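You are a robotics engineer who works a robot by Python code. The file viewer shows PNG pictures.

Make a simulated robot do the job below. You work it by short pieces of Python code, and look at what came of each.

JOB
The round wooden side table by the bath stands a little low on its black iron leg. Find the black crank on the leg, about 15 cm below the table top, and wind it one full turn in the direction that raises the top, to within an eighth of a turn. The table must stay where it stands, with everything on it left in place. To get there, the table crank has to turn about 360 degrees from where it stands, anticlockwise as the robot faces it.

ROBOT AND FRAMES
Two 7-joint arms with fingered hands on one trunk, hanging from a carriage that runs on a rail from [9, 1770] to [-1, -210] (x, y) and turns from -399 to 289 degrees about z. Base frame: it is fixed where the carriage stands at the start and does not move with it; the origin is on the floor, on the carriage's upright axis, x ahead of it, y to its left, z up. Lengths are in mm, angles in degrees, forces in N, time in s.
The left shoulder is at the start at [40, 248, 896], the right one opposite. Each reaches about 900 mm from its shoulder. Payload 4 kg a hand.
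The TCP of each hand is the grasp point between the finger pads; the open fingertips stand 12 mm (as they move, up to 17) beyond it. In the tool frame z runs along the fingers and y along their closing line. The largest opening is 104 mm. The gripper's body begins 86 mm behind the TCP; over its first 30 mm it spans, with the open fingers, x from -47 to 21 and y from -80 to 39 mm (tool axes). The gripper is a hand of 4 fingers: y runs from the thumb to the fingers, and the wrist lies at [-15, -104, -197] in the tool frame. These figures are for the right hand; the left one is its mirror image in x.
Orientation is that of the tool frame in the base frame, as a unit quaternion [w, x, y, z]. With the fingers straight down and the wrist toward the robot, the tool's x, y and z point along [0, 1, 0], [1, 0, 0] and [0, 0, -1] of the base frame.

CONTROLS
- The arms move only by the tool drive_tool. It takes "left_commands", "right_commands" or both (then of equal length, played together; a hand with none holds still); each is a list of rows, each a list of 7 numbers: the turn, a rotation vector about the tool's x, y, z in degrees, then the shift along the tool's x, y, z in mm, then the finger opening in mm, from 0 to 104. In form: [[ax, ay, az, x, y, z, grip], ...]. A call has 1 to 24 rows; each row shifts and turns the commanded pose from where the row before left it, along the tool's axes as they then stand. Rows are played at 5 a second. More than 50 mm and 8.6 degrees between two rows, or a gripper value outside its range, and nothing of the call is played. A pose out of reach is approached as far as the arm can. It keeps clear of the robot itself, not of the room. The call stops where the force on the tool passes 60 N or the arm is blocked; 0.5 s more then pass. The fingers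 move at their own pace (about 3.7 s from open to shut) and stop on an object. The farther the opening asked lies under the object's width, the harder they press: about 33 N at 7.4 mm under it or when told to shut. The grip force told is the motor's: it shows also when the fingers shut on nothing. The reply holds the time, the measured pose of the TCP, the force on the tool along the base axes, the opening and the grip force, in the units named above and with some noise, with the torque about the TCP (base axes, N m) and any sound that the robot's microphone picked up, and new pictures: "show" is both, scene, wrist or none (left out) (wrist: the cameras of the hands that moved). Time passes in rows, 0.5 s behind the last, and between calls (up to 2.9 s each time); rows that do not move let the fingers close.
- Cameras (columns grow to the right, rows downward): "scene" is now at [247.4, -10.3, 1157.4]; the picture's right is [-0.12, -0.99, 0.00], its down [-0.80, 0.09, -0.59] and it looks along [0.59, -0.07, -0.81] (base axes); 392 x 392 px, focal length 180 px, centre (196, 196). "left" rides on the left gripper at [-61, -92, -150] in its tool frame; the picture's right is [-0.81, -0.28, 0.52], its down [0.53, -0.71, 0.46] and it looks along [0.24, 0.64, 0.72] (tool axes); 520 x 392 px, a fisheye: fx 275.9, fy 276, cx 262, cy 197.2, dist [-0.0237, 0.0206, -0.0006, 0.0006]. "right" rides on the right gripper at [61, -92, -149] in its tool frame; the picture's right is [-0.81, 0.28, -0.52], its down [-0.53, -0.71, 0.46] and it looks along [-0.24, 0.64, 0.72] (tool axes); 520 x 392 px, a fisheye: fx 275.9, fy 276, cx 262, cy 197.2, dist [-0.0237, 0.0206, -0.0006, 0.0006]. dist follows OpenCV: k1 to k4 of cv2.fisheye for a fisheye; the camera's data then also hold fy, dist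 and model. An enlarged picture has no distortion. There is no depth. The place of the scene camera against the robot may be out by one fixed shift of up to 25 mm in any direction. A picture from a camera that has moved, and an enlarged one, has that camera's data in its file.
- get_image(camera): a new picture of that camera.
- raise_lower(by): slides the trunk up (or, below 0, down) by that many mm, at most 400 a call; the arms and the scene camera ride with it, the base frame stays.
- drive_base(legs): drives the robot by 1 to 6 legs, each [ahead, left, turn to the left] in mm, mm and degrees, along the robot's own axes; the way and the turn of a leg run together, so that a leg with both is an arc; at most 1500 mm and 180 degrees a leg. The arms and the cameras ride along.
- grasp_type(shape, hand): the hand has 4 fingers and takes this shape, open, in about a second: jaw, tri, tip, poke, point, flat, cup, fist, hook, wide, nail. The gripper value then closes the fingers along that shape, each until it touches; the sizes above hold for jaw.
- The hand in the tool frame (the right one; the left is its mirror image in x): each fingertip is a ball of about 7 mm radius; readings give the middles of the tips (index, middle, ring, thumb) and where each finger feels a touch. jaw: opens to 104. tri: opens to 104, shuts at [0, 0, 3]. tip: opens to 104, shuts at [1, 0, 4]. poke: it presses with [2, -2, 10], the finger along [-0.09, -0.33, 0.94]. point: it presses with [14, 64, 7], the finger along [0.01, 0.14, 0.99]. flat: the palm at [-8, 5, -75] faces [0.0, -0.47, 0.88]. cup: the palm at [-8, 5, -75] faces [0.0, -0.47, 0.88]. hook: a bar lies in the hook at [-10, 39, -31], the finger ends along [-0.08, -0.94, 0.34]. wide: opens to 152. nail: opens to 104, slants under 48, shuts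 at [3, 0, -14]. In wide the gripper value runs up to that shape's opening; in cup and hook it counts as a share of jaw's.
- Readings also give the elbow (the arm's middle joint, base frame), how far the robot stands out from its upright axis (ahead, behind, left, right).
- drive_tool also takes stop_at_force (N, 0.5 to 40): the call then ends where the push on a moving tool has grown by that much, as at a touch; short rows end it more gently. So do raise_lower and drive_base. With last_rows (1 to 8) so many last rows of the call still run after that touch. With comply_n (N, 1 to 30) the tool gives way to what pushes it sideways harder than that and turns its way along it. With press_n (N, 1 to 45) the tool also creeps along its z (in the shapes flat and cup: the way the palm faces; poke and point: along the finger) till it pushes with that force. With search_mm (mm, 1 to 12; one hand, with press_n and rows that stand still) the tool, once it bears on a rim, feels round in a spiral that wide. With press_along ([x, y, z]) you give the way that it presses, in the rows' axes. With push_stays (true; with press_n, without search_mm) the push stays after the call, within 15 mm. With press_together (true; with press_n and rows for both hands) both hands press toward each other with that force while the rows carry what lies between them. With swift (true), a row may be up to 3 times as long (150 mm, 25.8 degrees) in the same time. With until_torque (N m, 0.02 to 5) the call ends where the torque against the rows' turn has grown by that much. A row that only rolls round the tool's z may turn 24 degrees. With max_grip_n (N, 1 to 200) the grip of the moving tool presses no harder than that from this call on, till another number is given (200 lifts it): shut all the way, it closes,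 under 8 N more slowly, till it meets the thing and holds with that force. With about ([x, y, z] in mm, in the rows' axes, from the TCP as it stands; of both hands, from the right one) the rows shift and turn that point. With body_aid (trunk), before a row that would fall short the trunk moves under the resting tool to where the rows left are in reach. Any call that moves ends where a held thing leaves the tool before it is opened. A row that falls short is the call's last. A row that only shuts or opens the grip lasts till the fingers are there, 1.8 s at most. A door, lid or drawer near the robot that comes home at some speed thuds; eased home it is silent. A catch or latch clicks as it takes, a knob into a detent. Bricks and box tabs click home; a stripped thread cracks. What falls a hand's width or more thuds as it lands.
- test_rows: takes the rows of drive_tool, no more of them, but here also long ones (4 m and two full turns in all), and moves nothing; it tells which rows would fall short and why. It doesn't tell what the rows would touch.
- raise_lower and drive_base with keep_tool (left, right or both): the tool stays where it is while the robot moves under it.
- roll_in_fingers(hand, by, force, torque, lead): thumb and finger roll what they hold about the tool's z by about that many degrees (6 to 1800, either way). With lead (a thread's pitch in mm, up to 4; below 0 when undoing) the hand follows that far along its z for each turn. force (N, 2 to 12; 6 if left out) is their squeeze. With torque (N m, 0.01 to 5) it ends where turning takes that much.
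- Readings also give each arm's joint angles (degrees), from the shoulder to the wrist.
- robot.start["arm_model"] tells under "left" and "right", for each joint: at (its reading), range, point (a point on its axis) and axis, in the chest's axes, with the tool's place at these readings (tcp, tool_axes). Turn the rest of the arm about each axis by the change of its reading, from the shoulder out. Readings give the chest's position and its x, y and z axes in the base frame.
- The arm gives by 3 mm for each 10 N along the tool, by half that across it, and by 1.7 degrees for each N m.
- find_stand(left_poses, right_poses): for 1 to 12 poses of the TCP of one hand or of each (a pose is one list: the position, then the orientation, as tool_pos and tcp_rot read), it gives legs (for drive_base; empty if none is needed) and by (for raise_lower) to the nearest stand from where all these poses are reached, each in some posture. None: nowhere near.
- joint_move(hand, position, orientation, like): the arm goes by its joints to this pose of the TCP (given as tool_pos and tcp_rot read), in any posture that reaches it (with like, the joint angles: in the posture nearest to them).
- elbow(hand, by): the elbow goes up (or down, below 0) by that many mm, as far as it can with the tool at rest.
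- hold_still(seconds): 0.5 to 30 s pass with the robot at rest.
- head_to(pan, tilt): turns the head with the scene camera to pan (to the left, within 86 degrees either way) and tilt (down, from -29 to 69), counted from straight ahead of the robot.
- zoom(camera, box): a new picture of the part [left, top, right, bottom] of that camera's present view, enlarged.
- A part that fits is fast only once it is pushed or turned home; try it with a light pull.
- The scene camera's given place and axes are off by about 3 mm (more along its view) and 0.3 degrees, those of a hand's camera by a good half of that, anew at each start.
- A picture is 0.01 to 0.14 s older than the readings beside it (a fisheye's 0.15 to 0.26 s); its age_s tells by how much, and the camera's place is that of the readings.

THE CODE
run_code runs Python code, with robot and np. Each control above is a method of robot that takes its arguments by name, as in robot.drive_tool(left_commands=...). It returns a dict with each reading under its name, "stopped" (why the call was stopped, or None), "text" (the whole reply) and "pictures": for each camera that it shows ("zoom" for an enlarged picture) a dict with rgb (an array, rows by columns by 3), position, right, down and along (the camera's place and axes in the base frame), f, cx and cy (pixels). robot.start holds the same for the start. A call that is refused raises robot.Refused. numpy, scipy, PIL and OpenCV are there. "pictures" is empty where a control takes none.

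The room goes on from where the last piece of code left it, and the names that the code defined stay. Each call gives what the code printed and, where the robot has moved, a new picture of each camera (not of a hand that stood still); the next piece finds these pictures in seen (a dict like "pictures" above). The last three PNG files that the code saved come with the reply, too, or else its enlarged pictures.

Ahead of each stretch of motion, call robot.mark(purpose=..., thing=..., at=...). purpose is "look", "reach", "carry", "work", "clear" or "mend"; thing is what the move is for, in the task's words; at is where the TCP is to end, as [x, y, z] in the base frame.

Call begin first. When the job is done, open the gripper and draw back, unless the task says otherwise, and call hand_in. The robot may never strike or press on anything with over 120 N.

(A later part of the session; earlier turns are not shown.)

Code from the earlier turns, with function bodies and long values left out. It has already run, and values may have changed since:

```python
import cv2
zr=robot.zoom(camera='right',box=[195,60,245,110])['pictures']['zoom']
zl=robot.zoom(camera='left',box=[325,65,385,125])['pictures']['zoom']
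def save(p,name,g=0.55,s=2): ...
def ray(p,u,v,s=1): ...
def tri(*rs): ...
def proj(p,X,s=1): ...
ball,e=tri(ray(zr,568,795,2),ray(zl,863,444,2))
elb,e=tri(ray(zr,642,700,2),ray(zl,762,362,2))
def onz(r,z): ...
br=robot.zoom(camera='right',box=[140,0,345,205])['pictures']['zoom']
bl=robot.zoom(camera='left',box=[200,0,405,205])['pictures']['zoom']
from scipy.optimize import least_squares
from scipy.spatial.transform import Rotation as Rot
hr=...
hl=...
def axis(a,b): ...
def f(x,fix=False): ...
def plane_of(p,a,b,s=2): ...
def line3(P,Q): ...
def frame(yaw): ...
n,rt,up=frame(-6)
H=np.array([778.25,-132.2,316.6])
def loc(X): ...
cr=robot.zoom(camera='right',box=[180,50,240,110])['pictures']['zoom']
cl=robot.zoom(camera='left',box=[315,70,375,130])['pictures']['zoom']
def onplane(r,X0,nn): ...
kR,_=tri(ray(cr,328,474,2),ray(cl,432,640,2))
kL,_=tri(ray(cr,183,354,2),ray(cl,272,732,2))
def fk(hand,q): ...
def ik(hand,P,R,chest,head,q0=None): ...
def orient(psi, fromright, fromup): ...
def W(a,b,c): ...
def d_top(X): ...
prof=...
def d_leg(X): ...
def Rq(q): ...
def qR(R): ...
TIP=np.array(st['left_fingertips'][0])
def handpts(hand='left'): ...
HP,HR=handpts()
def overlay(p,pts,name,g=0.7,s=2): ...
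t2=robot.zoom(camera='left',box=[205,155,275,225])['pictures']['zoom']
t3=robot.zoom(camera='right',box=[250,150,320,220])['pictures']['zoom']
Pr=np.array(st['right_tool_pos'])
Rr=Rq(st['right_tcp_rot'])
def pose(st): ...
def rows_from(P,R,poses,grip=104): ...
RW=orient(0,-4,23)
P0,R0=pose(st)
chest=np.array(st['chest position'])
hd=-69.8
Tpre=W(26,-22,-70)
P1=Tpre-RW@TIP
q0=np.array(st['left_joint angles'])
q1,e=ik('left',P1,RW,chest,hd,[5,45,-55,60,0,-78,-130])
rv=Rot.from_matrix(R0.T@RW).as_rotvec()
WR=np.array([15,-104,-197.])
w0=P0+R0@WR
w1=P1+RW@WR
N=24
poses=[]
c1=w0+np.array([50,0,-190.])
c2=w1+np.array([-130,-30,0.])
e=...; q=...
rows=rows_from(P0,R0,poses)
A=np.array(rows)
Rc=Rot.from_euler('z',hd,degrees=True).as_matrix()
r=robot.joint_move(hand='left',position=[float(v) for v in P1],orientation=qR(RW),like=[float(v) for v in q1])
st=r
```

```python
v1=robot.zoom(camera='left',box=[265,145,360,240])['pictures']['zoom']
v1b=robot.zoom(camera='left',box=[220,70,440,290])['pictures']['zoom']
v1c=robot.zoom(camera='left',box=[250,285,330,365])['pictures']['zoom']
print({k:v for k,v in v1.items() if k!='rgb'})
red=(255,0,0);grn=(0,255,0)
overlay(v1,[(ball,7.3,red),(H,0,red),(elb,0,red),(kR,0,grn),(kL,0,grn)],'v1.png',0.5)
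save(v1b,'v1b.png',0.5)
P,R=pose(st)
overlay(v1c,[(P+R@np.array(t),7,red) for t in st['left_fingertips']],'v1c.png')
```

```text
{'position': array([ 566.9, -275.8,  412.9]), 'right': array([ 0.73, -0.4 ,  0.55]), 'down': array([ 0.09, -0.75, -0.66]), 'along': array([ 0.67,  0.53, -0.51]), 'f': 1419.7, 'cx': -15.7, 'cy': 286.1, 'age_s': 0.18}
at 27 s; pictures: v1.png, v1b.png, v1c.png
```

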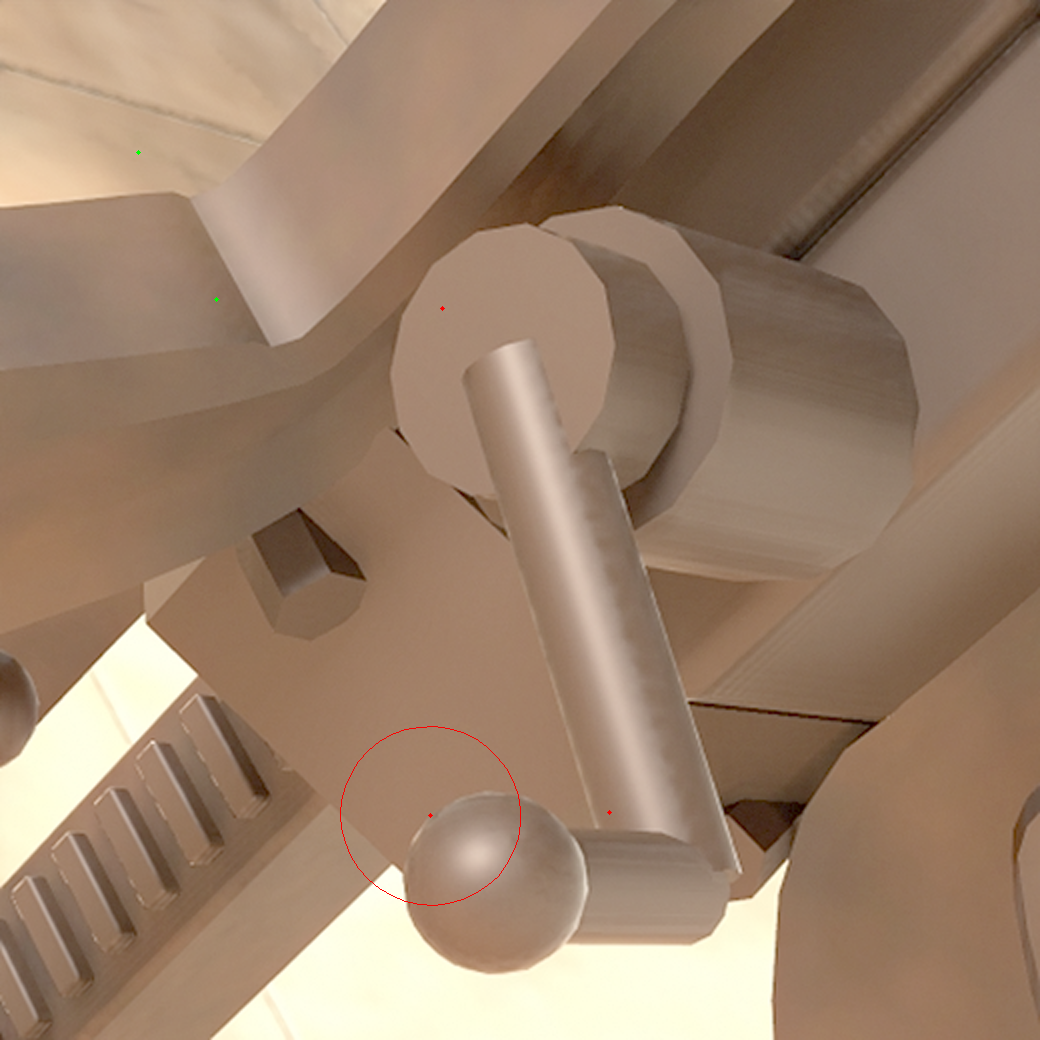

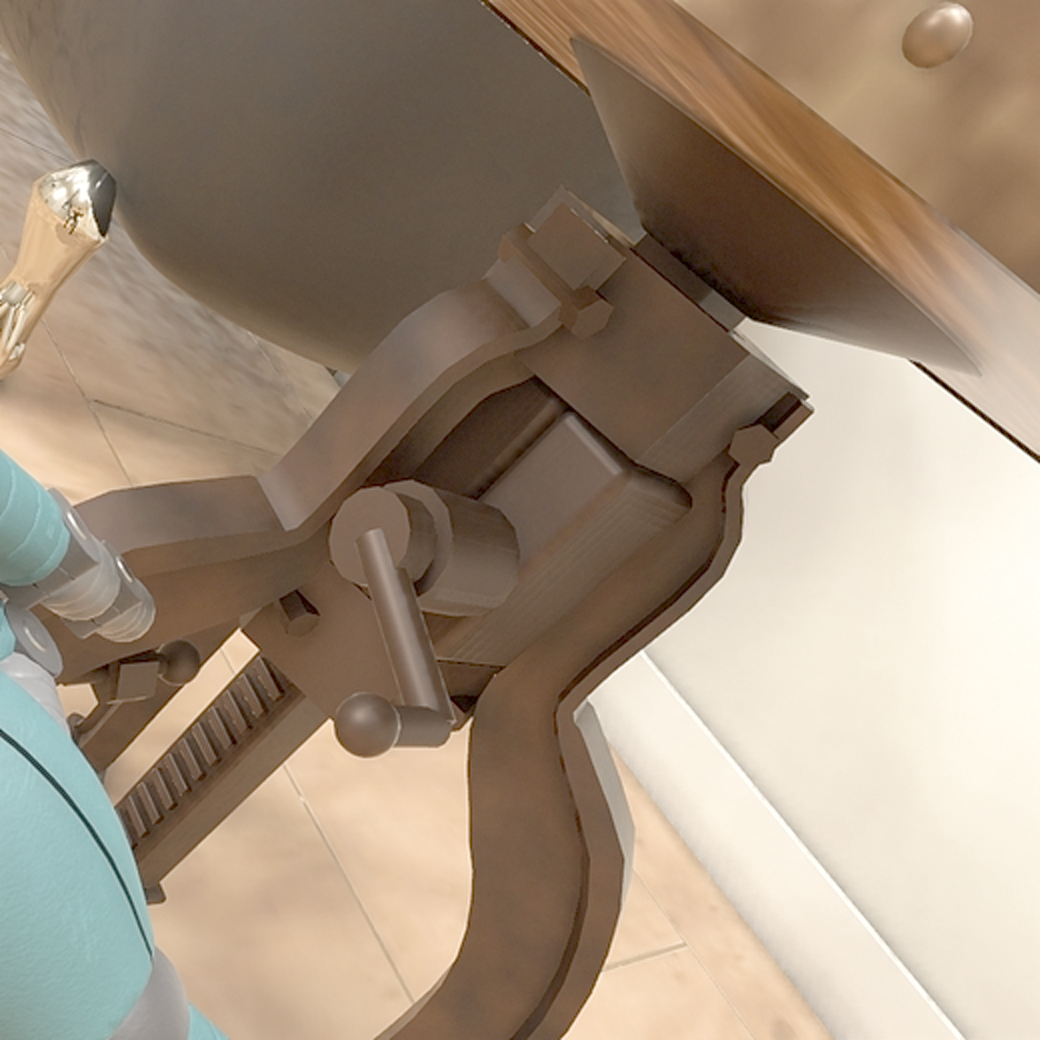

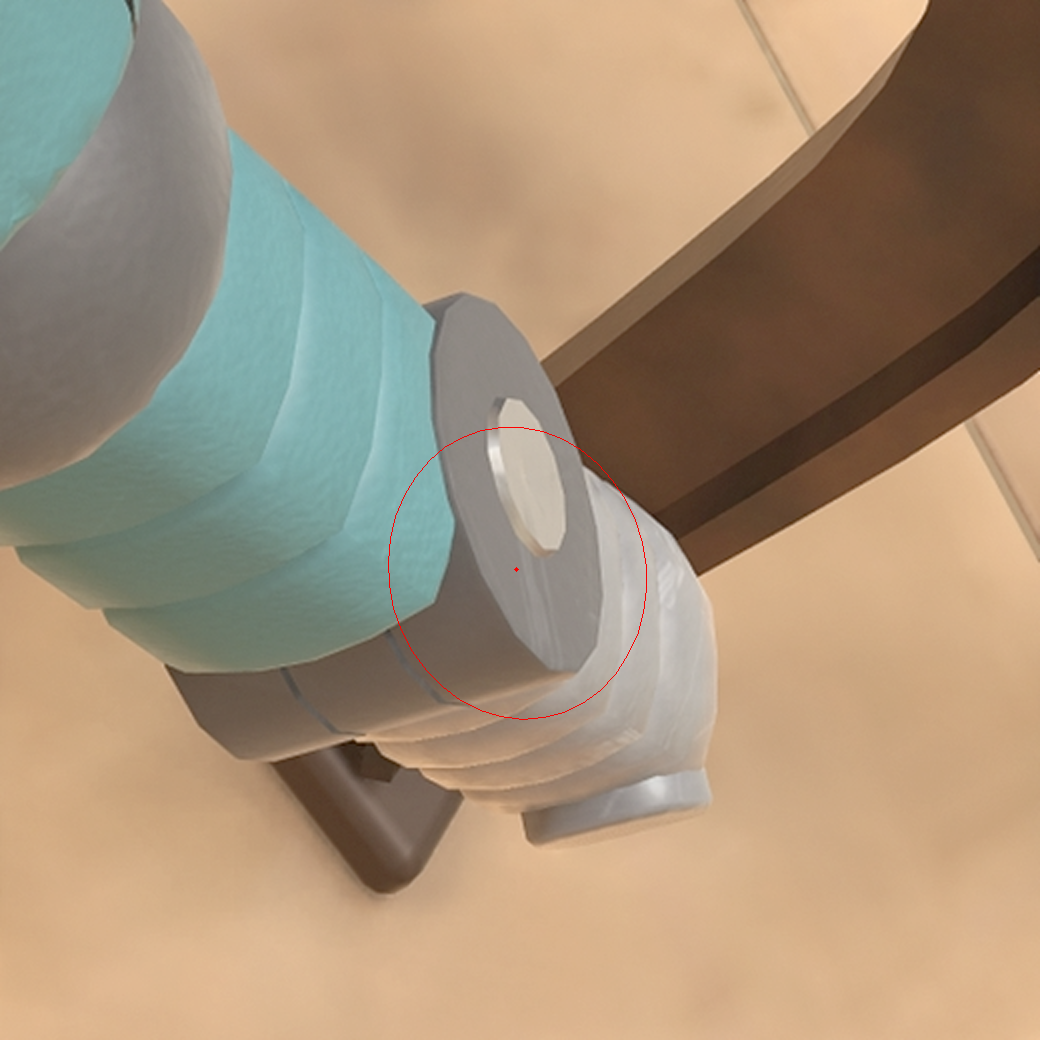

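```python
Ps=np.array([456.6,58.4,514.7]);Rs=Rq([0,.7071,.7071,0])
obs={'ball':[(zr,'R',0,568,795),(zl,'L',0,863,444),(v1,'L',1,496,882)],
     'hub':[(zr,'R',0,357,362),(zl,'L',0,403,510),(v1,'L',1,502,362)],
     'kR':[(cr,'R',0,328,474),(cl,'L',0,432,640),(v1,'L',1,272,347)],
     'kL':[(cr,'R',0,183,354),(cl,'L',0,272,732),(v1,'L',1,192,200)],
     'blk':[(cr,'R',0,98,392),(cl,'L',0,109,884),(v1,'L',1,146,622)],
     'riv3':[(br,'R',0,809,499),(bl,'L',0,956,70),(v1b,'L',1,937,35)]}
fixed=[(t2,'L',Ps+Rs@TIP,634,609),(t3,'R',Pr+Rr@np.array([6.3,58.5,2.3]),294,577),(t3,'R',Pr+Rr@np.array([-11.3,59.2,3.4]),528,740)]
def corr(p,c,extra=np.zeros(3)):
    B=np.c_[p['right'],p['down'],p['along']];B2=B@Rot.from_rotvec(np.radians(c[3:6])).as_matrix()
    q=dict(p);q['position']=p['position']+B@c[:3]+extra;q['right'],q['down'],q['along']=B2.T;return q
names=list(obs)
def res1(p,X,u,v,sig):
    o,d=ray(p,u,v,2);e=(X-o)-((X-o)@d)*d;return e/sig
def f(x):
    cam={'L':x[:6],'R':x[6:12]};ex=x[12:15];ext=x[15];r=[]
    for i,k in enumerate(names):
        for p,c,j,u,v in obs[k]: r+=list(res1(corr(p,cam[c],ex*j),x[16+3*i:19+3*i],u,v,0.8 if k=='riv3' else 0.3))
    for p,c,X,u,v in fixed: r+=list(res1(corr(p,cam[c]),X+np.array([0,0,-ext]),u,v,0.5))
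    for c in cam.values(): r+=list(c[:3]/1.7)+list(c[3:]/0.18)
    return np.r_[r,ex/1.0,ext/1.0]
x0=np.r_[np.zeros(16),np.concatenate([tri(*[ray(p,u,v,2) for p,c,j,u,v in obs[k]])[0] for k in names])]
s=least_squares(f,x0);x=s.x;print(s.cost,x[:6],x[6:12],x[12:16])
sd=np.sqrt(np.diag(np.linalg.inv(s.jac.T@s.jac)))
F={k:x[16+3*i:19+3*i]-x[12:15] for i,k in enumerate(names)};CL=x[:6].copy()
H=F['hub'].copy()
for i,k in enumerate(names): print(k,F[k],sd[16+3*i:19+3*i],loc(F[k]))
V=corr(v1,CL);ZR=corr(zr,x[6:12],-x[12:15]);ZL=corr(zl,CL,-x[12:15])
# arm and handle as cylinders from their outlines
def cyl(edges,X0,d0,r0):
    e1=np.cross(d0,[0.1,0.2,1]);e1/=np.linalg.norm(e1);e2=np.cross(d0,e1)
    def g(y):
        A=X0+y[0]*e1+y[1]*e2;d=d0+y[2]*e1+y[3]*e2;d=d/np.linalg.norm(d);o_=[]
        for p,u,v in edges:
            o,dr=ray(p,u,v,2);m=np.cross(d,dr);o_.append(abs((A-o)@m)/np.linalg.norm(m)-y[4])
        return o_
    s=least_squares(g,[0,0,0,0,r0]);y=s.x;d=d0+y[2]*e1+y[3]*e2
    return X0+y[0]*e1+y[1]*e2,d/np.linalg.norm(d),y[4],np.std(s.fun)
da=rt*np.cos(np.radians(-16))+up*np.sin(np.radians(-16))
A,d,rad,e=cyl([(V,512,545),(V,597,825),(V,612,465),(V,738,862),(ZR,400,468),(ZR,590,693),(ZR,468,410),(ZR,672,672),(ZL,476,421),(ZL,740,320),(ZL,490,512),(ZL,738,410)],H+3*n+30*da,da,4.7)
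print('arm',loc(A),d@rt,d@up,d@n,rad,e)
A,d,rad,e=cyl([(V,580,828),(V,660,831),(V,572,943),(V,690,945),(ZR,572,733),(ZR,605,688),(ZR,628,785),(ZR,678,717),(ZL,780,326),(ZL,855,386),(ZL,745,408),(ZL,802,453)],F['ball']+10*n,n,4.7)
print('handle',loc(A),d@rt,d@up,d@n,rad,e)
hv=[(391,365),(400,315),(432,265),(480,230),(525,223),(575,245),(607,290),(614,345),(603,410),(575,452),(480,497),(428,478),(398,430)]
def f2(x):
    nn=axis(x[3],x[4]);res=[]
    for p,L in((ZR,hr),(ZL,hl),(V,hv)):
        for u,v in L: res.append(np.linalg.norm(onplane(ray(p,u,v,2),x[:3],nn)-x[:3])-x[5])
    return res
s2=least_squares(f2,[*H,0,0,13]);print(loc(s2.x[:3]),np.degrees(s2.x[3:5]),s2.x[5],np.std(s2.fun))
for uv in [(612,0),(520,105),(430,210),(360,285),(300,340),(272,347),(130,355),(0,370)]: print('R',loc(onplane(ray(V,*uv,2),F['kR'],rt)))
```

```text
2165.1485904234123 [  2.76   3.51 -19.97   1.43   0.08   1.51] [-7.7  -7.79  0.12 -1.24  2.58 -0.16] [-7.67 -5.01  3.1  -0.49]
ball [ 751.88 -194.03  308.7 ] [1.55 0.61 1.48] [ 51.29 -17.18 -18.74]
hub [ 775.88 -144.97  325.88] [1.49 0.65 1.39] [0. 0. 0.]
kR [ 780.47 -119.9   304.  ] [1.49 0.68 1.48] [-25.42 -21.89   1.95]
kL [783.31 -96.47 304.44] [1.46 0.71 1.48] [-49.01 -21.44   2.32]
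blk [861.74 -73.91 227.87] [1.88 0.86 1.97] [-79.65 -98.01  77.96]
riv3 [ 680.78 -243.83  470.75] [1.49 0.79 1.11] [108.25 144.86 -84.24]
arm [ 46.94  54.84 -91.21] 0.6278357579160113 -0.5688135623272627 0.5312940733667153 3.8445089901659832 0.45258942608400315
handle [ 49.97 -17.11  -8.74] -0.09699437048061443 -0.05260200219387328 0.9938939186151935 4.874367730759739 1.0646952232661449
[ 0.39  0.02 -0.47] [ 2.11 -4.86] 12.653898436926982 1.5435547116174773
R [-25.42  30.04   9.04]
R [-25.42  16.21   8.42]
R [-25.42   1.82   8.  ]
R [-25.42  -9.11   7.  ]
R [-25.42 -17.66   5.19]
R [-25.42 -19.48   2.48]
R [-25.42 -25.31 -13.54]
R [-25.42 -31.32 -26.95]
at 27 s; pictures: none, as the robot has not moved
```

```python
obs['riv3']=[(br,'R',0,607,443),(bl,'L',0,890,271),(v1b,'L',1,937,35)]
for k in names: print(k,tri(*[ray(p,u,v,2) for p,c,j,u,v in obs[k]]))
x0=np.r_[np.zeros(16),np.concatenate([tri(*[ray(p,u,v,2) for p,c,j,u,v in obs[k]])[0] for k in names])]
s=least_squares(f,x0);x=s.x;print(s.cost,x[:6],x[6:12],x[12:16])
F={k:x[16+3*i:19+3*i]-x[12:15] for i,k in enumerate(names)};CL=x[:6].copy()
H=F['hub'].copy()
for i,k in enumerate(names): print(k,F[k],loc(F[k]))
V=corr(v1,CL);ZR=corr(zr,x[6:12],-x[12:15]);ZL=corr(zl,CL,-x[12:15])
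A,d,rad,e=cyl([(V,512,545),(V,597,825),(V,612,465),(V,738,862),(ZR,400,468),(ZR,590,693),(ZR,468,410),(ZR,672,672),(ZL,476,421),(ZL,740,320),(ZL,490,512),(ZL,738,410)],H+3*n+30*da,da,4.7)
print('arm',loc(A),d@rt,d@up,d@n,rad,e)
A,d,rad,e=cyl([(V,580,828),(V,660,831),(V,572,943),(V,690,945),(ZR,572,733),(ZR,605,688),(ZR,628,785),(ZR,678,717),(ZL,780,326),(ZL,855,386),(ZL,745,408),(ZL,802,453)],F['ball']+10*n,n,4.7)
print('handle',loc(A),d@rt,d@up,d@n,rad,e)
s2=least_squares(f2,[*H,0,0,13]);print(loc(s2.x[:3]),np.degrees(s2.x[3:5]),s2.x[5],np.std(s2.fun))
for uv in [(612,0),(520,105),(430,210),(360,285),(300,340),(272,347),(130,355),(0,370)]: print('R',loc(onplane(ray(V,*uv,2),F['kR'],rt)))
```

```text
ball (array([ 760.75, -183.87,  296.72]), [3.0, 1.46, 3.04])
hub (array([ 785.66, -133.39,  312.85]), [2.82, 1.49, 3.02])
kR (array([ 790.82, -107.58,  289.67]), [2.56, 1.98, 3.16])
kL (array([794.03, -83.38, 289.46]), [2.82, 1.75, 3.18])
blk (array([874.24, -58.4 , 210.23]), [14.06, 6.18, 8.97])
riv3 (array([ 690.06, -202.97,  439.99]), [3.1, 1.05, 3.16])
672.97806317577 [-1.6   1.92 -3.89  1.14  1.06  0.51] [-5.34 -7.38 -2.59 -1.42  1.9   0.21] [ 0.34  1.47 -2.57  0.31]
ball [ 744.57 -195.75  312.7 ] [ 50.87 -14.08 -21.43]
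hub [ 771.2  -147.4   326.78] [0. 0. 0.]
kR [ 776.09 -122.92  304.97] [-24.86 -21.81   2.31]
kL [779.92 -99.61 304.5 ] [-48.44 -22.28   3.68]
blk [854.82 -77.98 231.33] [-77.78 -95.45  75.9 ]
riv3 [ 683.29 -211.86  446.38] [ 73.3  119.6  -80.69]
arm [ 27.85 -11.71   8.79] 0.8113626278505338 -0.4631312061979546 0.35665133109677843 5.414808113305446 0.3642958629471865
handle [ 50.24 -13.88 -11.43] -0.07300213968319896 0.05036298793427922 0.9960593642188234 4.640918070982545 0.6962385661689598
[-0.02  0.09 -0.64] [-3.41 -0.98] 12.59325477360054 0.7746669318471853
R [-24.86  26.47   6.62]
R [-24.86  13.57   6.49]
R [-24.86   0.11   6.56]
R [-24.86 -10.12   5.98]
R [-24.86 -18.16   4.55]
R [-24.86 -19.91   2.08]
R [-24.86 -25.64 -12.73]
R [-24.86 -31.5  -25.08]
at 27 s; pictures: none, as the robot has not moved
```

```python
del obs['blk'];names=list(obs)
x0=np.r_[np.zeros(16),np.concatenate([tri(*[ray(p,u,v,2) for p,c,j,u,v in obs[k]])[0] for k in names])]
s=least_squares(f,x0);x=s.x;print(s.cost,x[:6],x[6:12],x[12:16])
F={k:x[16+3*i:19+3*i]-x[12:15] for i,k in enumerate(names)};CL=x[:6].copy()
H=F['hub'].copy()
for i,k in enumerate(names): print(k,F[k],loc(F[k]))
V=corr(v1,CL);ZR=corr(zr,x[6:12],-x[12:15]);ZL=corr(zl,CL,-x[12:15])
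A,d,rad,e=cyl([(V,512,545),(V,597,825),(V,612,465),(V,738,862),(ZR,400,468),(ZR,590,693),(ZR,468,410),(ZR,672,672),(ZL,476,421),(ZL,740,320),(ZL,490,512),(ZL,738,410)],H+3*n+30*da,da,4.7)
print('arm',loc(A),d@rt,d@up,d@n,rad,e)
A,d,rad,e=cyl([(V,580,828),(V,660,831),(V,572,943),(V,690,945),(ZR,572,733),(ZR,605,688),(ZR,628,785),(ZR,678,717),(ZL,780,326),(ZL,855,386),(ZL,745,408),(ZL,802,453)],F['ball']+10*n,n,4.7)
print('handle',loc(A),d@rt,d@up,d@n,rad,e)
s2=least_squares(f2,[*H,0,0,13]);print(loc(s2.x[:3]),np.degrees(s2.x[3:5]),s2.x[5],np.std(s2.fun))
for uv in [(612,0),(520,105),(430,210),(360,285),(300,340),(272,347),(130,355),(0,370)]: print('R',loc(onplane(ray(V,*uv,2),F['kR'],rt)))
```

```text
7.225110765066224 [ 0.5  -3.07  1.25  0.09 -0.15 -0.02] [ 1.84 -1.02  0.32  0.06  0.18  0.09] [-0.71  0.44 -0.39 -0.47]
ball [ 759.89 -184.03  301.48] [ 52.22 -15.97 -19.28]
hub [ 784.53 -134.11  317.45] [0. 0. 0.]
kR [ 789.42 -108.64  294.71] [-25.83 -22.74   2.2 ]
kL [792.55 -84.74 294.54] [-49.93 -22.91   2.82]
riv3 [ 690.75 -202.91  442.69] [ 78.22 125.24 -86.07]
arm [ 28.23 -10.41   7.09] 0.9044347529228206 -0.3745515387211097 0.20422762434863023 5.542480049431416 0.29363362949474936
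handle [ 51.34 -16.06  -9.28] -0.10059192025438077 0.026166531603810644 0.9945836205183367 4.839190757386787 0.1796282791903656
[ 0.08  0.14 -0.68] [ 0.04 -0.11] 12.995885886295142 0.26124422059842733
R [-25.83  26.84   6.52]
R [-25.83  13.13   6.51]
R [-25.83  -1.22   6.73]
R [-25.83 -12.17   6.23]
R [-25.83 -20.77   4.83]
R [-25.83 -22.63   2.25]
R [-25.83 -28.63 -13.25]
R [-25.83 -34.81 -26.21]
at 27 s; pictures: none, as the robot has not moved
```

```python
nL,rtL,_=frame(-6)
n,rt,up=frame(0);H=s2.x[:3].copy();print(H)
edges=[(V,512,545),(V,597,825),(V,612,465),(V,738,862),(ZR,400,468),(ZR,590,693),(ZR,468,410),(ZR,672,672),(ZL,476,421),(ZL,740,320),(ZL,490,512),(ZL,738,410)]
def g(y,sg=None):
    A=W(0,y[0],y[1]);B=W(50,y[2],y[3]);d=(B-A)/np.linalg.norm(B-A);o_=[]
    for p,u,v in edges:
        o,dr=ray(p,u,v,2);m=np.cross(d,dr);o_.append(((A-o)@m)/np.linalg.norm(m))
    return np.array(o_) if sg is None else np.array(o_)*sg-y[4]
y0=[0,2,-16,-1,4.8];print(g(y0));sa=least_squares(g,y0,args=(np.sign(g(y0)),));print(sa.x,sa.fun)
for k in names: print(k,loc(F[k]))
print('theta0',np.degrees(np.arctan2(*loc(F['ball'])[1::-1])),np.hypot(*loc(F['ball'])[:2]))
for uv in [(612,0),(520,105),(430,210),(360,285),(300,340),(272,347),(130,355),(0,370)]: print('R',loc(onplane(ray(V,*uv,2),F['kR'],rtL)))
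for dd in (8,9,10,11): print(dd,[np.hypot(*loc(onplane(ray(V,*uv,2),H+dd*n,n))[:2]).round(1) for uv in[(650,265),(688,360),(670,450)]],[np.hypot(*loc(onplane(ray(V,*uv,2),H+dd*n,n))[:2]).round(1) for uv in[(615,206),(715,285),(733,365),(700,475)]])
```

```text
[ 783.85 -134.12  317.59]
[ 4.47  3.62 -6.26 -7.27  4.75  3.14 -6.51 -6.98 -7.08 -7.74  4.9   3.34]
[  1.17   1.39 -19.17   7.28   5.54] [-0.01 -0.13 -0.17  0.11  0.16 -0.34  0.02 -0.63  0.58  0.09  0.32 -0.01]
ball [ 49.91 -16.11 -23.95]
hub [-0.01 -0.14  0.68]
kR [-25.47 -22.87   5.58]
kL [-49.37 -23.05   8.71]
riv3 [ 68.79 125.1  -93.09]
theta0 -17.88291595366049 52.44753458670796
R [-25.02  26.7    9.86]
R [-25.02  12.99   9.86]
R [-25.    -1.36  10.08]
R [-25.05 -12.3    9.58]
R [-25.2  -20.91   8.18]
R [-25.47 -22.77   5.62]
R [-27.09 -28.77  -9.8 ]
R [-28.44 -34.95 -22.68]
8 [np.float64(14.4), np.float64(15.4), np.float64(16.2)] [np.float64(16.9), np.float64(19.3), np.float64(20.3), np.float64(20.3)]
9 [np.float64(14.0), np.float64(14.8), np.float64(15.5)] [np.float64(16.8), np.float64(18.7), np.float64(19.6), np.float64(19.7)]
10 [np.float64(13.7), np.float64(14.1), np.float64(14.9)] [np.float64(16.8), np.float64(18.2), np.float64(19.0), np.float64(19.0)]
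11 [np.float64(13.4), np.float64(13.5), np.float64(14.2)] [np.float64(16.9), np.float64(17.7), np.float64(18.3), np.float64(18.4)]
at 27 s; pictures: none, as the robot has not moved
```

```python
sg=np.sign(g(y0))
for dep in (1,2,3,4,5): print(dep,g([0,dep,-16.1,dep,0])*sg)
print('arm end on hub face',[loc(onplane(ray(V,*uv,2),H,n)) for uv in[(462,377),(533,338),(497,497),(575,452)]])
print('arm end on hub face',[loc(onplane(ray(ZR,*uv,2),H,n)) for uv in[(336,383),(377,345),(447,424)]])
print('arm end on hub face',[loc(onplane(ray(ZL,*uv,2),H,n)) for uv in[(404,483),(405,540),(487,447),(482,514)]])
v2=robot.zoom(camera='left',box=[295,160,365,240])['pictures']['zoom'];save(v2,'v2.png',0.5)
```

```text
1 [4.45 4.42 6.41 6.34 4.56 4.03 6.68 5.97 7.25 6.76 4.69 4.27]
2 [4.99 4.96 5.9  5.84 5.13 4.6  6.13 5.41 6.69 6.19 5.27 4.85]
3 [5.54 5.51 5.4  5.33 5.7  5.17 5.58 4.86 6.13 5.63 5.86 5.43]
4 [6.08 6.05 4.89 4.82 6.27 5.74 5.02 4.3  5.57 5.07 6.44 6.01]
5 [6.62 6.59 4.38 4.32 6.84 6.31 4.47 3.75 5.01 4.51 7.02 6.59]
arm end on hub face [array([-1.82, -4.21,  0.  ]), array([1.06, 4.01, 0.  ]), array([10.2 , -8.23,  0.  ]), array([12.87,  0.86,  0.  ])]
arm end on hub face [array([-1.12, -4.02,  0.  ]), array([1.44, 3.98, 0.  ]), array([13.  ,  0.98,  0.  ])]
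arm end on hub face [array([1.07, 4.39, 0.  ]), array([-1.25, -3.97,  0.  ]), array([12.75,  1.1 ,  0.  ]), array([ 9.43, -8.15,  0.  ])]
at 29 s; pictures: v2.png
```

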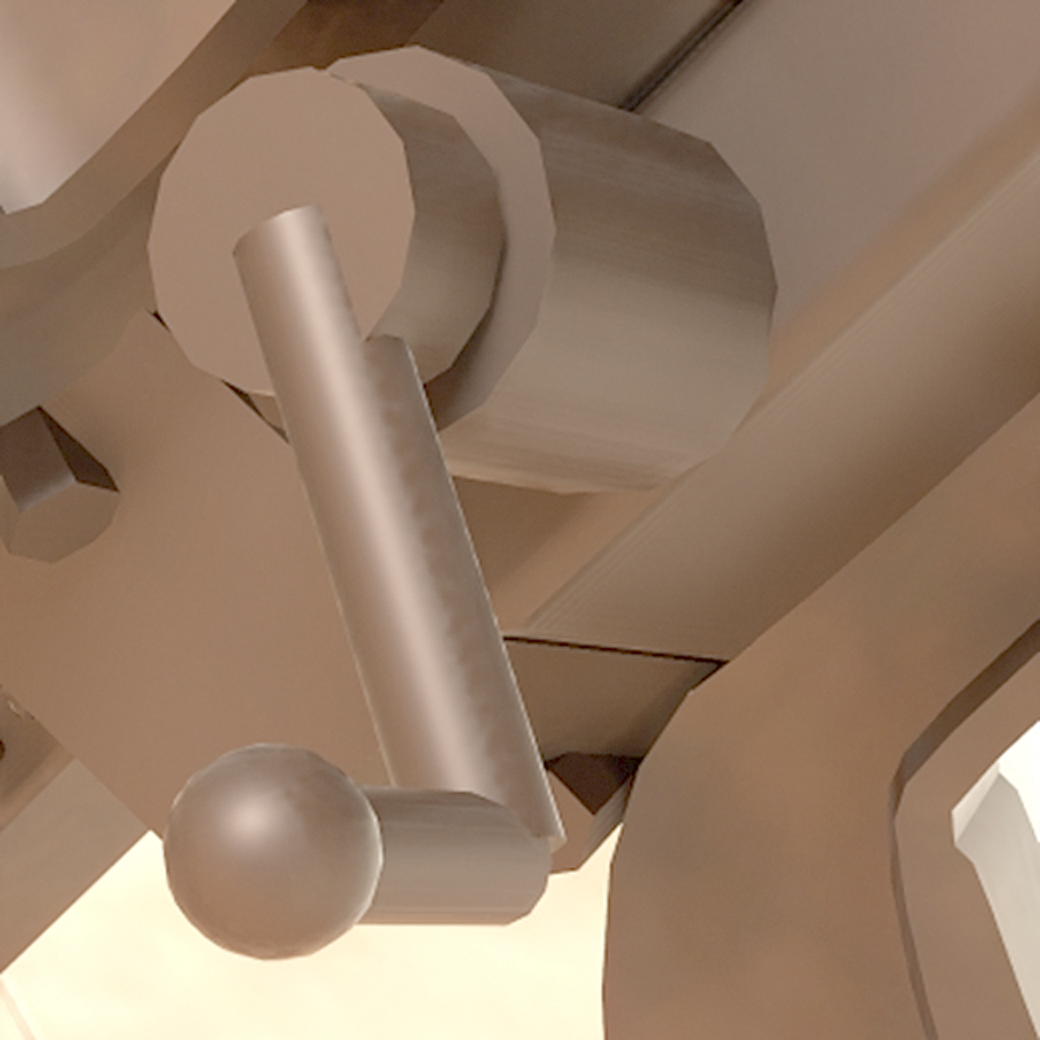

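```python
T2=corr(t2,CL)
J={}
for nm,uv,x_ in(('DIP',(536,536),-2.5),('PIP',(328,376),-4.5),('mPIP',(158,798),9.5)):
    X=onplane(ray(T2,*uv,2),Ps+Rs@[x_,0,0],Rs[:,0]);J[nm]=Rs.T@(X-Ps);print(nm,J[nm])
l3=np.linalg.norm(TIP-J['DIP']);l2=np.linalg.norm(J['PIP']-J['DIP']);print(l2,l3)
mt=np.array([9.1,-4.1,-47.3]);dv=mt-J['mPIP'];D=np.linalg.norm(dv);a2,a3=l2*1.1,l3*1.1
al_=(a2**2-a3**2+D*D)/(2*D);hh=np.sqrt(max(a2**2-al_**2,0));pp=np.cross(dv/D,[1,0,0]);pp*=np.sign(pp[2])
J['mDIP']=J['mPIP']+dv/D*al_+pp*hh;print(J['mDIP'])
def seg(a,b,ra,rb,k=8): return [(a+(b-a)*t,ra+(rb-ra)*t) for t in np.linspace(0,1,k)]
IDX=seg(TIP,J['DIP'],7,7.8)+seg(J['DIP'],J['PIP'],7.8,9);MID=seg(J['mPIP'],J['mDIP'],9.5,8.5)
IP=np.array([i[0] for i in IDX]);IR=np.array([i[1] for i in IDX]);MP=np.array([i[0] for i in MID]);MR=np.array([i[1] for i in MID])
def dseg(X,A,B):
    t=np.clip((X-A)@(B-A)/((B-A)@(B-A)),0,1);return np.linalg.norm(X-A-t[:,None]*(B-A),axis=1)
def crank(th):
    c,s_=np.cos(np.radians(th)),np.sin(np.radians(th));return W(0,0,3),W(52.4*c,52.4*s_,3),W(52.4*c,52.4*s_,-24)
def d_leg(X):
    o=[]
    for x_ in X:
        d=x_-F['hub'];a,b,c=d@rtL,d[2],d@nL;d1=abs(a+38)-12.4;d2=-cv2.pointPolygonTest(prof.reshape(-1,1,2),(float(b),float(c)),True)
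        o.append(np.hypot(d1,d2) if d1>0 and d2>0 else max(d1,d2))
    return np.array(o)
TC=np.array([869.5,-104])
def pol(a,r_,d): return W(r_*np.cos(np.radians(a)),r_*np.sin(np.radians(a)),d)
def check(T,R):
    X=T+(IP-TIP)@R.T;M=T+(MP-TIP)@R.T;Hn=T+(HP-TIP)@R.T
    a=np.degrees(np.arctan2(loc(T)[1],loc(T)[0]))
    for th in np.arange(a+70,a,-0.5):
        O,E,B=crank(th)
        if (dseg(X,O,E)-IR-5.5).min()<0:break
    L=np.array([loc(x_) for x_ in X]);rr=np.hypot(L[:,0],L[:,1])-13;dh=(np.hypot(np.maximum(rr,0),np.minimum(L[:,2],0))-IR).min()
    return np.array([th,(np.linalg.norm(X-B,axis=1)-IR-7.3).min(),(np.linalg.norm(M-B,axis=1)-MR-7.3).min(),dh,(d_leg(X)-IR).min(),(d_top(Hn)-HR).min()])
print('theta, ball-index, ball-middle, hub, leg, top')
for psi,fr,fu in((0,-4,23),(0,6,23),(0,12,23)):
    R=orient(psi,fr,fu);print(psi,fr,fu)
    for a in(-52,-30,0,45,90,150,180,205,225,250,280,308):
        T=pol(a,24.5,0);q,e=ik('left',T-R@TIP,R,chest,hd,q1)
        print('  ',a,check(T,R).round(1),q[[3,5,6]].round(),round(e,1))
```

```text
DIP [ -2.5   50.95 -12.54]
PIP [ -4.5   45.3  -34.73]
mPIP [  9.5   27.89 -34.95]
22.9860197020196 16.863176609725375
[  9.25   3.06 -30.19]
theta, ball-index, ball-middle, hub, leg, top
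0 -4 23
   -52 [-19.5  13.7  -0.2   4.2  33.9  58.8] [  47.  -79. -139.] 0.0
   -30 [ 1.5  7.6  1.6  4.5 39.9 62.1] [  49.  -81. -139.] 0.0
   0 [29.5  0.8  9.8  4.5 43.2 54.2] [  54.  -83. -140.] 0.0
   45 [74.5  5.3 27.   4.5 36.1 36.3] [  60.  -85. -140.] 0.0
   90 [119.5  18.2  40.2   4.5  19.6  28.6] [  64.  -86. -138.] 0.0
   150 [179.5  26.2  45.8   4.5   2.5  34. ] [  62.  -83. -136.] 0.0
   180 [209.5  26.6  42.7   3.7   1.6  33.6] [  58.  -81. -136.] 0.0
   205 [-125.5   26.5   37.4    2.9    1.9   34.9] [  54.  -80. -136.] 0.0
   225 [-105.5   26.1   31.6    2.4    4.    38.5] [  51.  -79. -136.] 0.0
   250 [-79.5  24.6  22.4   2.4  10.4  44.9] [  48.  -78. -137.] 0.0
   280 [-47.5  20.3   9.2   3.2  22.9  52.8] [  46.  -78. -138.] 0.0
   308 [-19.5  13.7  -0.2   4.2  33.9  58.8] [  47.  -79. -139.] 0.0
0 6 23
   -52 [-18.5   9.1  -5.3   4.4  33.9  57.9] [  28.  -78. -143.] 0.0
   -30 [ 1.5  2.  -1.8  4.5 39.9 61.2] [  32.  -80. -144.] 0.0
   0 [29.5 -3.6 10.1  4.5 43.2 57. ] [  39.  -84. -144.] 0.0
   45 [74.5  8.6 30.7  4.5 36.1 39.2] [  48.  -87. -144.] 0.0
   90 [119.5  22.   45.2   4.5  19.6  30.5] [  53.  -88. -143.] 0.0
   150 [179.5  26.8  50.4   4.2   2.5  30.3] [  51.  -86. -141.] 0.0
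   180 [209.5  26.8  46.4   2.9   1.6  28.1] [  46.  -83. -141.] 0.0
   205 [-125.5   26.7   39.9    1.8    1.9   30.3] [  41.  -81. -141.] 0.0
   225 [-105.    26.3   32.6    1.6    4.    35. ] [  36.  -79. -142.] 0.0
   250 [-77.   24.3  20.4   1.9  10.4  42.5] [  30.  -77. -142.] 0.0
   280 [-45.   17.8   4.3   3.3  22.9  51.4] [  26.  -76. -143.] 0.0
   308 [-18.5   9.1  -5.3   4.4  33.9  57.9] [  28.  -78. -143.] 0.0
0 12 23
   -52 [-17.5   5.9  -8.    4.5  33.9  57.1] [  10.  -73. -145.] 7.3
   -30 [ 1.5 -1.6 -2.9  4.5 39.9 60.4] [  10.  -74. -145.] 4.6
   0 [29.5 -5.5 11.1  4.5 43.2 58.9] [  19.  -79. -147.] 0.0
   45 [74.5 10.7 33.1  4.5 36.1 41. ] [  36.  -87. -146.] 0.0
   90 [119.5  23.9  48.1   4.5  19.6  31.2] [  43.  -89. -145.] 0.0
   150 [179.5  26.8  53.    3.9   2.5  26.9] [  41.  -86. -144.] 0.0
   180 [209.5  26.8  48.4   2.2   1.6  24.5] [  34.  -83. -144.] 0.0
   205 [-125.5   26.8   41.3    1.2    1.9   27.5] [  26.  -79. -144.] 0.0
   225 [-103.5   26.7   32.9    1.1    4.    32.9] [  10.  -72. -144.] 0.3
   250 [-74.5  24.1  18.7   1.7  10.4  41.2] [  10.  -71. -144.] 5.1
   280 [-43.   15.9   1.2   3.4  22.9  50.5] [  10.  -72. -145.] 7.9
   308 [-17.5   5.9  -8.    4.5  33.9  57.1] [  10.  -73. -145.] 7.3
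at 29 s; pictures: none, as the robot has not moved
```

```python
print('theta, ball-index, ball-middle, hub, leg, top')
for psi,fr,fu in((0,-15,18),(0,-20,15),(0,-20,10)):
    R=orient(psi,fr,fu);print(psi,fr,fu)
    for a in(-52,-30,0,45,90,150,180,205,225,250,280,308):
        T=pol(a,24.5,0);q,e=ik('left',T-R@TIP,R,chest,hd,q1)
        print('  ',a,check(T,R).round(1),q[[3,5,6]].round(),round(e,1), (d_leg(T+(HP[3:]-TIP)@R.T)-HR[3:]).min().round())
```

```text
theta, ball-index, ball-middle, hub, leg, top
0 -15 18
   -52 [-21.5  17.5   6.2   4.1  33.9  68.4] [  52.  -78. -129.] 0.0 53.0
   -30 [ 0.5 13.5  7.9  4.4 39.9 70.4] [  54.  -79. -129.] 0.0 60.0
   0 [29.5  7.9 14.7  4.5 43.2 58.8] [  58.  -81. -130.] 0.0 67.0
   45 [74.5  5.9 26.2  4.5 36.1 41. ] [  65.  -83. -130.] 0.0 68.0
   90 [119.5  13.9  35.6   4.5  19.6  32.5] [  68.  -84. -128.] 0.0 57.0
   150 [179.5  23.8  39.1   4.5   2.5  44.7] [  65.  -81. -126.] 0.0 40.0
   180 [209.5  25.3  36.4   4.3   1.6  47.1] [  61.  -80. -126.] 0.0 29.0
   205 [-125.5   25.5   32.1    3.9    1.9   48.9] [  57.  -78. -126.] 0.0 24.0
   225 [-105.5   25.3   27.6    3.5    4.    52.4] [  55.  -77. -126.] 0.0 24.0
   250 [-80.5  24.1  21.2   3.3  10.4  57.9] [  52.  -77. -126.] 0.0 30.0
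   280 [-50.   21.5  12.5   3.5  22.9  64.1] [  51.  -77. -127.] 0.0 41.0
   308 [-21.5  17.5   6.2   4.1  33.9  68.4] [  52.  -78. -129.] 0.0 53.0
0 -20 15
   -52 [-22.   19.1   9.3   4.   33.9  74.1] [  51.  -77. -123.] 0.0 48.0
   -30 [-0.  16.  11.4  4.3 39.9 74.2] [  54.  -79. -124.] 0.0 55.0
   0 [29.5 11.2 17.8  4.5 43.2 62.6] [  58.  -81. -125.] 0.0 62.0
   45 [74.5  7.2 26.7  4.5 36.1 44.8] [  65.  -83. -125.] 0.0 64.0
   90 [119.5  11.9  33.7   4.5  19.6  36.2] [  68.  -83. -123.] 0.0 55.0
   150 [179.5  21.6  35.7   4.5   2.5  48.2] [  64.  -81. -121.] 0.0 37.0
   180 [209.5  24.1  33.    4.5   1.6  54.3] [  60.  -79. -120.] 0.0 26.0
   205 [-125.5   24.7   29.2    4.2    1.9   56.8] [  56.  -78. -120.] 0.0 19.0
   225 [-105.5   24.7   25.5    4.     4.    60.4] [  54.  -77. -120.] 0.0 19.0
   250 [-80.5  23.9  20.4   3.6  10.4  65.6] [  51.  -76. -121.] 0.0 25.0
   280 [-50.5  21.9  13.7   3.7  22.9  70.9] [  50.  -77. -122.] 0.0 37.0
   308 [-22.   19.1   9.3   4.   33.9  74.1] [  51.  -77. -123.] 0.0 48.0
0 -20 10
   -52 [-22.5  18.8   9.3   4.2  33.9  84.5] [  43.  -78. -118.] 0.0 47.0
   -30 [-0.5 16.4 12.8  4.4 39.9 81.5] [  46.  -80. -120.] 0.0 54.0
   0 [29.5 12.9 20.5  4.5 43.2 69.8] [  52.  -82. -121.] 0.0 60.0
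   45 [74.5 10.  29.4  4.5 36.1 52.1] [  59.  -84. -121.] 0.0 61.0
   90 [119.5  12.9  35.2   4.5  19.6  43.5] [  62.  -85. -120.] 0.0 53.0
   150 [179.5  20.4  34.8   4.5   2.5  55.3] [  59.  -83. -117.] 0.0 33.0
   180 [209.5  22.7  31.    4.5   1.6  63.5] [  54.  -81. -116.] 0.0 22.0
   205 [-125.5   23.5   26.6    4.3    1.9   67.3] [  49.  -79. -116.] 0.0 16.0
   225 [-105.5   23.5   22.5    4.1    4.    71.5] [  46.  -78. -116.] 0.0 17.0
   250 [-80.5  22.8  17.6   4.   10.4  77. ] [  43.  -77. -116.] 0.0 24.0
   280 [-50.5  21.1  11.8   4.   22.9  82.1] [  41.  -77. -117.] 0.0 36.0
   308 [-22.5  18.8   9.3   4.2  33.9  84.5] [  43.  -78. -118.] 0.0 47.0
at 29 s; pictures: none, as the robot has not moved
```

```python
RW=orient(0,-18,15)
P0,R0=pose(st);T0=P0+R0@TIP;T1=pol(-60,28,1);print(loc(T0),loc(T1))
rv=Rot.from_matrix(R0.T@RW).as_rotvec();poses=[]
for t in np.linspace(0,1,9)[1:]:
    R=R0@Rot.from_rotvec(rv*min(1,t/0.6)).as_matrix();T=T0+(T1-T0)*t;poses.append((T-R@TIP,R))
rows=rows_from(P0,R0,poses);print(robot.test_rows(left_commands=rows)['text'])
robot.mark(purpose='reach',thing='table crank',at=[float(v) for v in poses[-1][0]])
def rep(r):
    P,R=pose(r);L=loc(P+R@np.array(r['left_fingertips'][0]))
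    print('stopped',r['stopped'],'tip',L,'ang %.1f r %.1f'%(np.degrees(np.arctan2(L[1],L[0])),np.hypot(*L[:2])),'rot err',np.degrees(Rot.from_matrix(R@RW.T).as_rotvec()))
    print('\n'.join(l for l in r['text'].split('\n') if not l.startswith(('right','chest axes','head','stands','robot','trunk'))))
st=robot.drive_tool(left_commands=rows,stop_at_force=5);rep(st)
def view(name='w.png',th=None):
    p=corr(robot.zoom(camera='left',box=[185,105,345,265])['pictures']['zoom'],CL);P,R=pose(st)
    pts=[(P+R@np.array(st['left_fingertips'][0]),7,red),(H,0,red),(F['kR'],0,grn),(F['kL'],0,grn)]
    if th is not None: pts.append((crank(th)[2],7.3,(0,0,255)))
    overlay(p,pts,name,0.55);return p
w=view(th=-17.9)
```

```text
[ 15.86 -23.23 -77.63] [ 14.   -24.25   1.  ]
every row is in reach
left fingertips at the last pose, as now bent (base frame): [[784.0, -149.0, 293.0], [718.0, -192.0, 299.0], [706.0, -192.0, 286.0], [749.0, -259.0, 298.0]]
stopped None tip [ 14.61 -24.44   0.09] ang -59.1 r 28.5 rot err [-0.16  0.35  0.27]
clock: 34.6
left_tool_pos: [764.1, -202.2, 295.7]
left_tcp_rot: [0.602, 0.105, 0.784, -0.108]
left_contact_force: [0.3, 0.0, 0.1]
left_moment: [-0.01, 0.0, 0.01]
left_width: 96.1
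left_finger_force: 0.0
left_shape: tip
left_fingertips: [[-0.7, 57.0, 3.1], [9.1, -4.1, -47.3], [24.3, -6.9, -55.6], [-0.6, -59.4, 1.6]]
left_joint angles: [5.7, 46.1, -61.6, 48.0, -13.3, -76.7, -124.2]
left_elbow: [460.8, -118.4, 653.8]
left joints allow a turn about the tool's z of: [20.0, -190.0]
chest position: [-0.7, -204.7, 895.6]
at 35 s; pictures: scene, left, w.png
```

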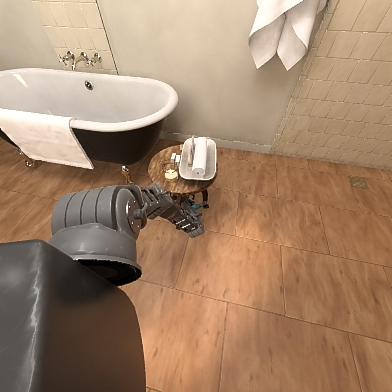

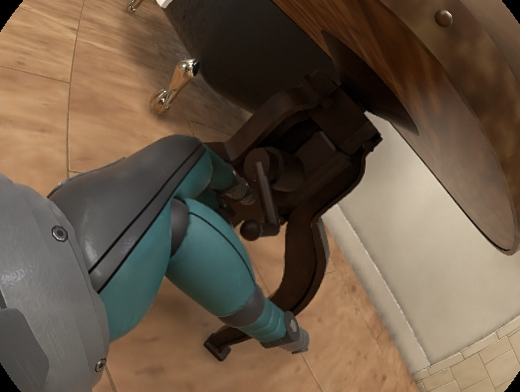

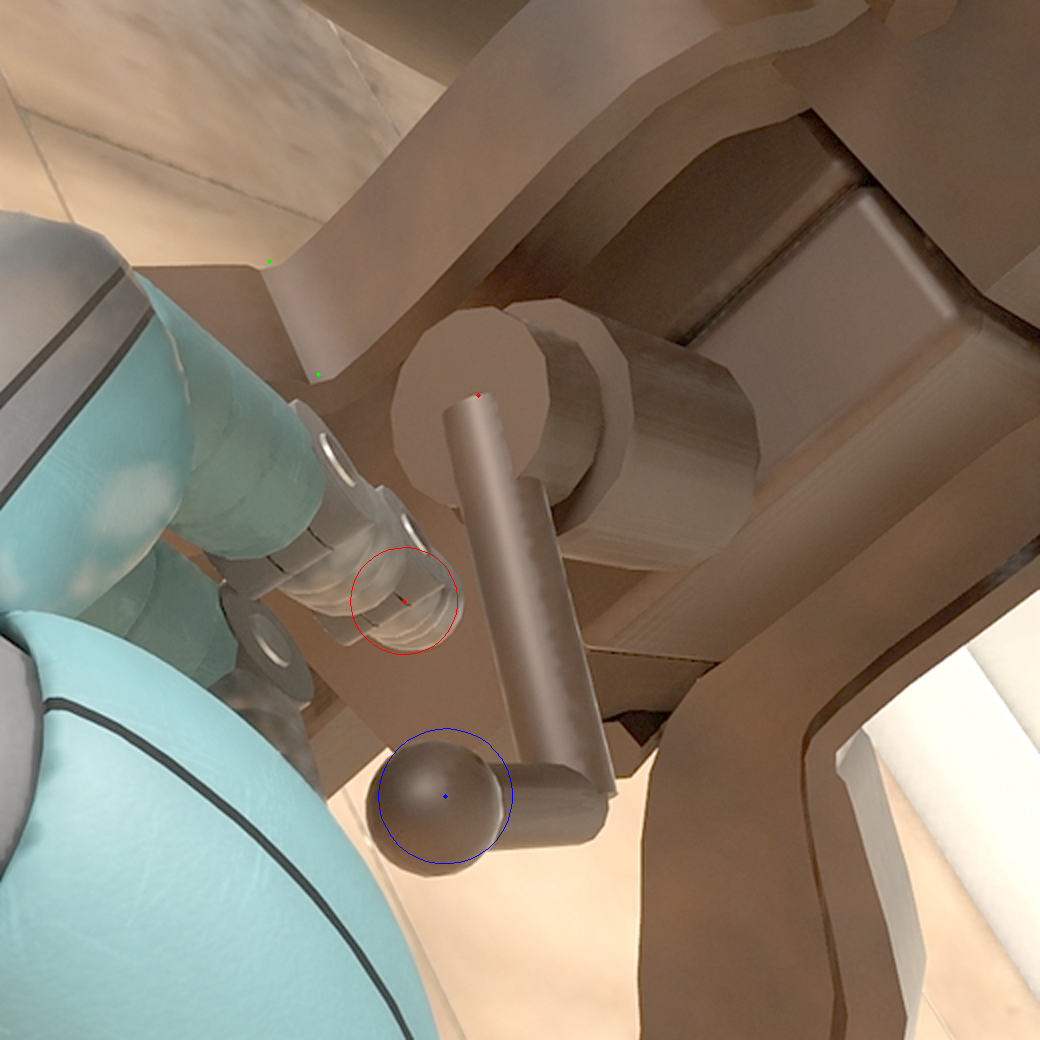

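```python
w0img=w;full0=seen['left'];st0=st
sh=np.mean([ (lambda o,d,X:(o+d*((X-o)@d))-X)(*ray(w,*uv,2),X) for uv,X in(((471,407),H),((435,807),crank(-17.9)[2]),((311,383),F['kR']),((263,269),F['kL']))],axis=0);print(sh)
H=H+sh
for k in F:F[k]=F[k]+sh
cmdP=poses[-1][0].copy()
def arc(pts,**kw):
    global cmdP,st
    ps=[(pol(*p)-RW@TIP,RW) for p in pts]
    rows=rows_from(cmdP,RW,ps)
    robot.mark(purpose='work',thing='table crank',at=[float(v) for v in ps[-1][0]])
    st=robot.drive_tool(left_commands=rows,**kw);rep(st)
    cmdP=ps[-1][0].copy() if st['stopped'] is None else pose(st)[0]
arc([(a,28,2) for a in range(-48,61,12)],stop_at_force=15)
w=view(th=86)
```

```text
[-0.48 -0.56 -1.42]
stopped None tip [13.37 24.64  1.85] ang 61.5 r 28.0 rot err [-0.16  0.35  0.27]
clock: 37.7
left_tool_pos: [765.7, -203.1, 342.8]
left_tcp_rot: [0.602, 0.105, 0.784, -0.108]
left_contact_force: [0.5, 0.4, -0.1]
left_moment: [0.0, -0.01, 0.02]
left_width: 97.9
left_finger_force: 0.0
left_shape: tip
left_fingertips: [[-1.1, 58.4, 2.2], [9.1, -4.1, -47.3], [24.3, -6.9, -55.6], [-0.6, -59.4, 1.6]]
left_joint angles: [1.9, 56.4, -59.7, 65.2, -9.8, -83.5, -126.3]
left_elbow: [495.2, -85.8, 695.2]
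left joints allow a turn about the tool's z of: [70.0, -100.0]
chest position: [-0.4, -204.6, 895.6]
at 38 s; pictures: scene, left, w.png
```

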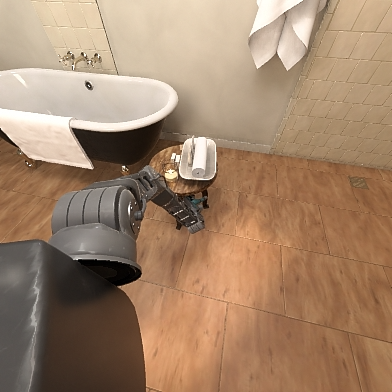

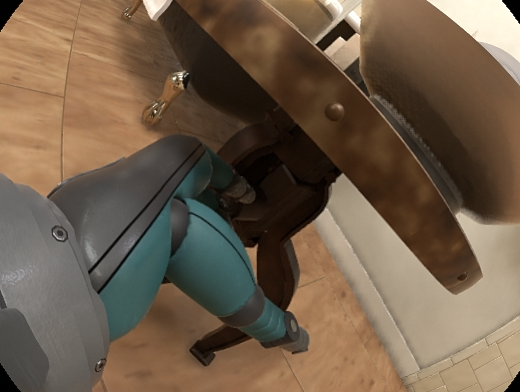

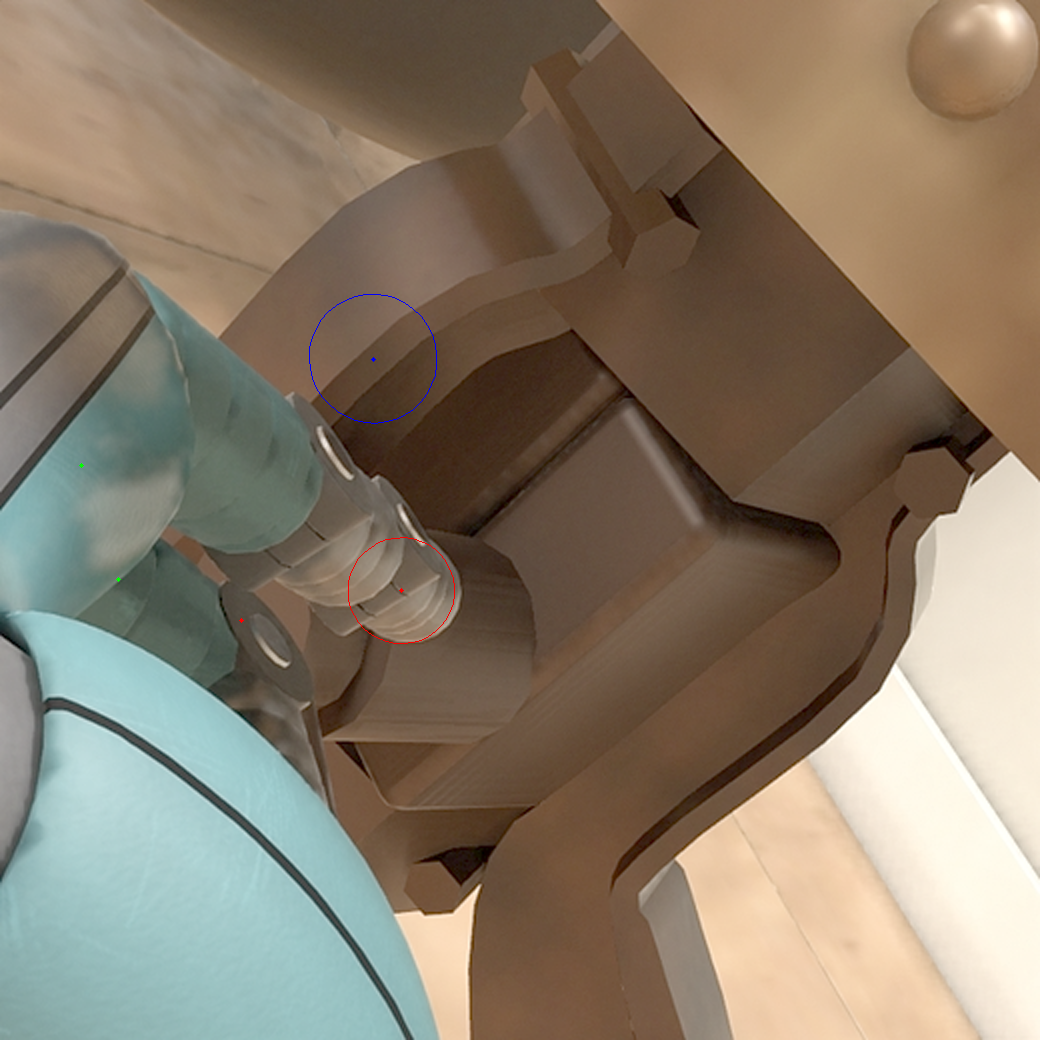

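```python
sc=robot.zoom(camera='scene',box=[165,175,225,235])['pictures']['zoom']
pts=[(crank(t)[2],0,(255,0,0)) for t in range(0,360,15)]+[(crank(-18)[2],7.3,(0,0,255))]
overlay(sc,pts,'sc.png',0.6)
p=corr(robot.zoom(camera='left',box=[130,110,330,310])['pictures']['zoom'],CL)
overlay(p,pts+[(crank(t)[1],0,grn) for t in range(0,360,15)]+[(crank(-18)[1],5.5,(0,0,255))],'w.png',0.55)
p2=corr(robot.zoom(camera='left',box=[200,180,270,250])['pictures']['zoom'],CL)
overlay(p2,[(pol(-18,r_,3),5.5,(0,0,255)) for r_ in(15,30,45)],'w2.png',0.5)
```

```text
at 41 s; pictures: sc.png, w.png, w2.png
```

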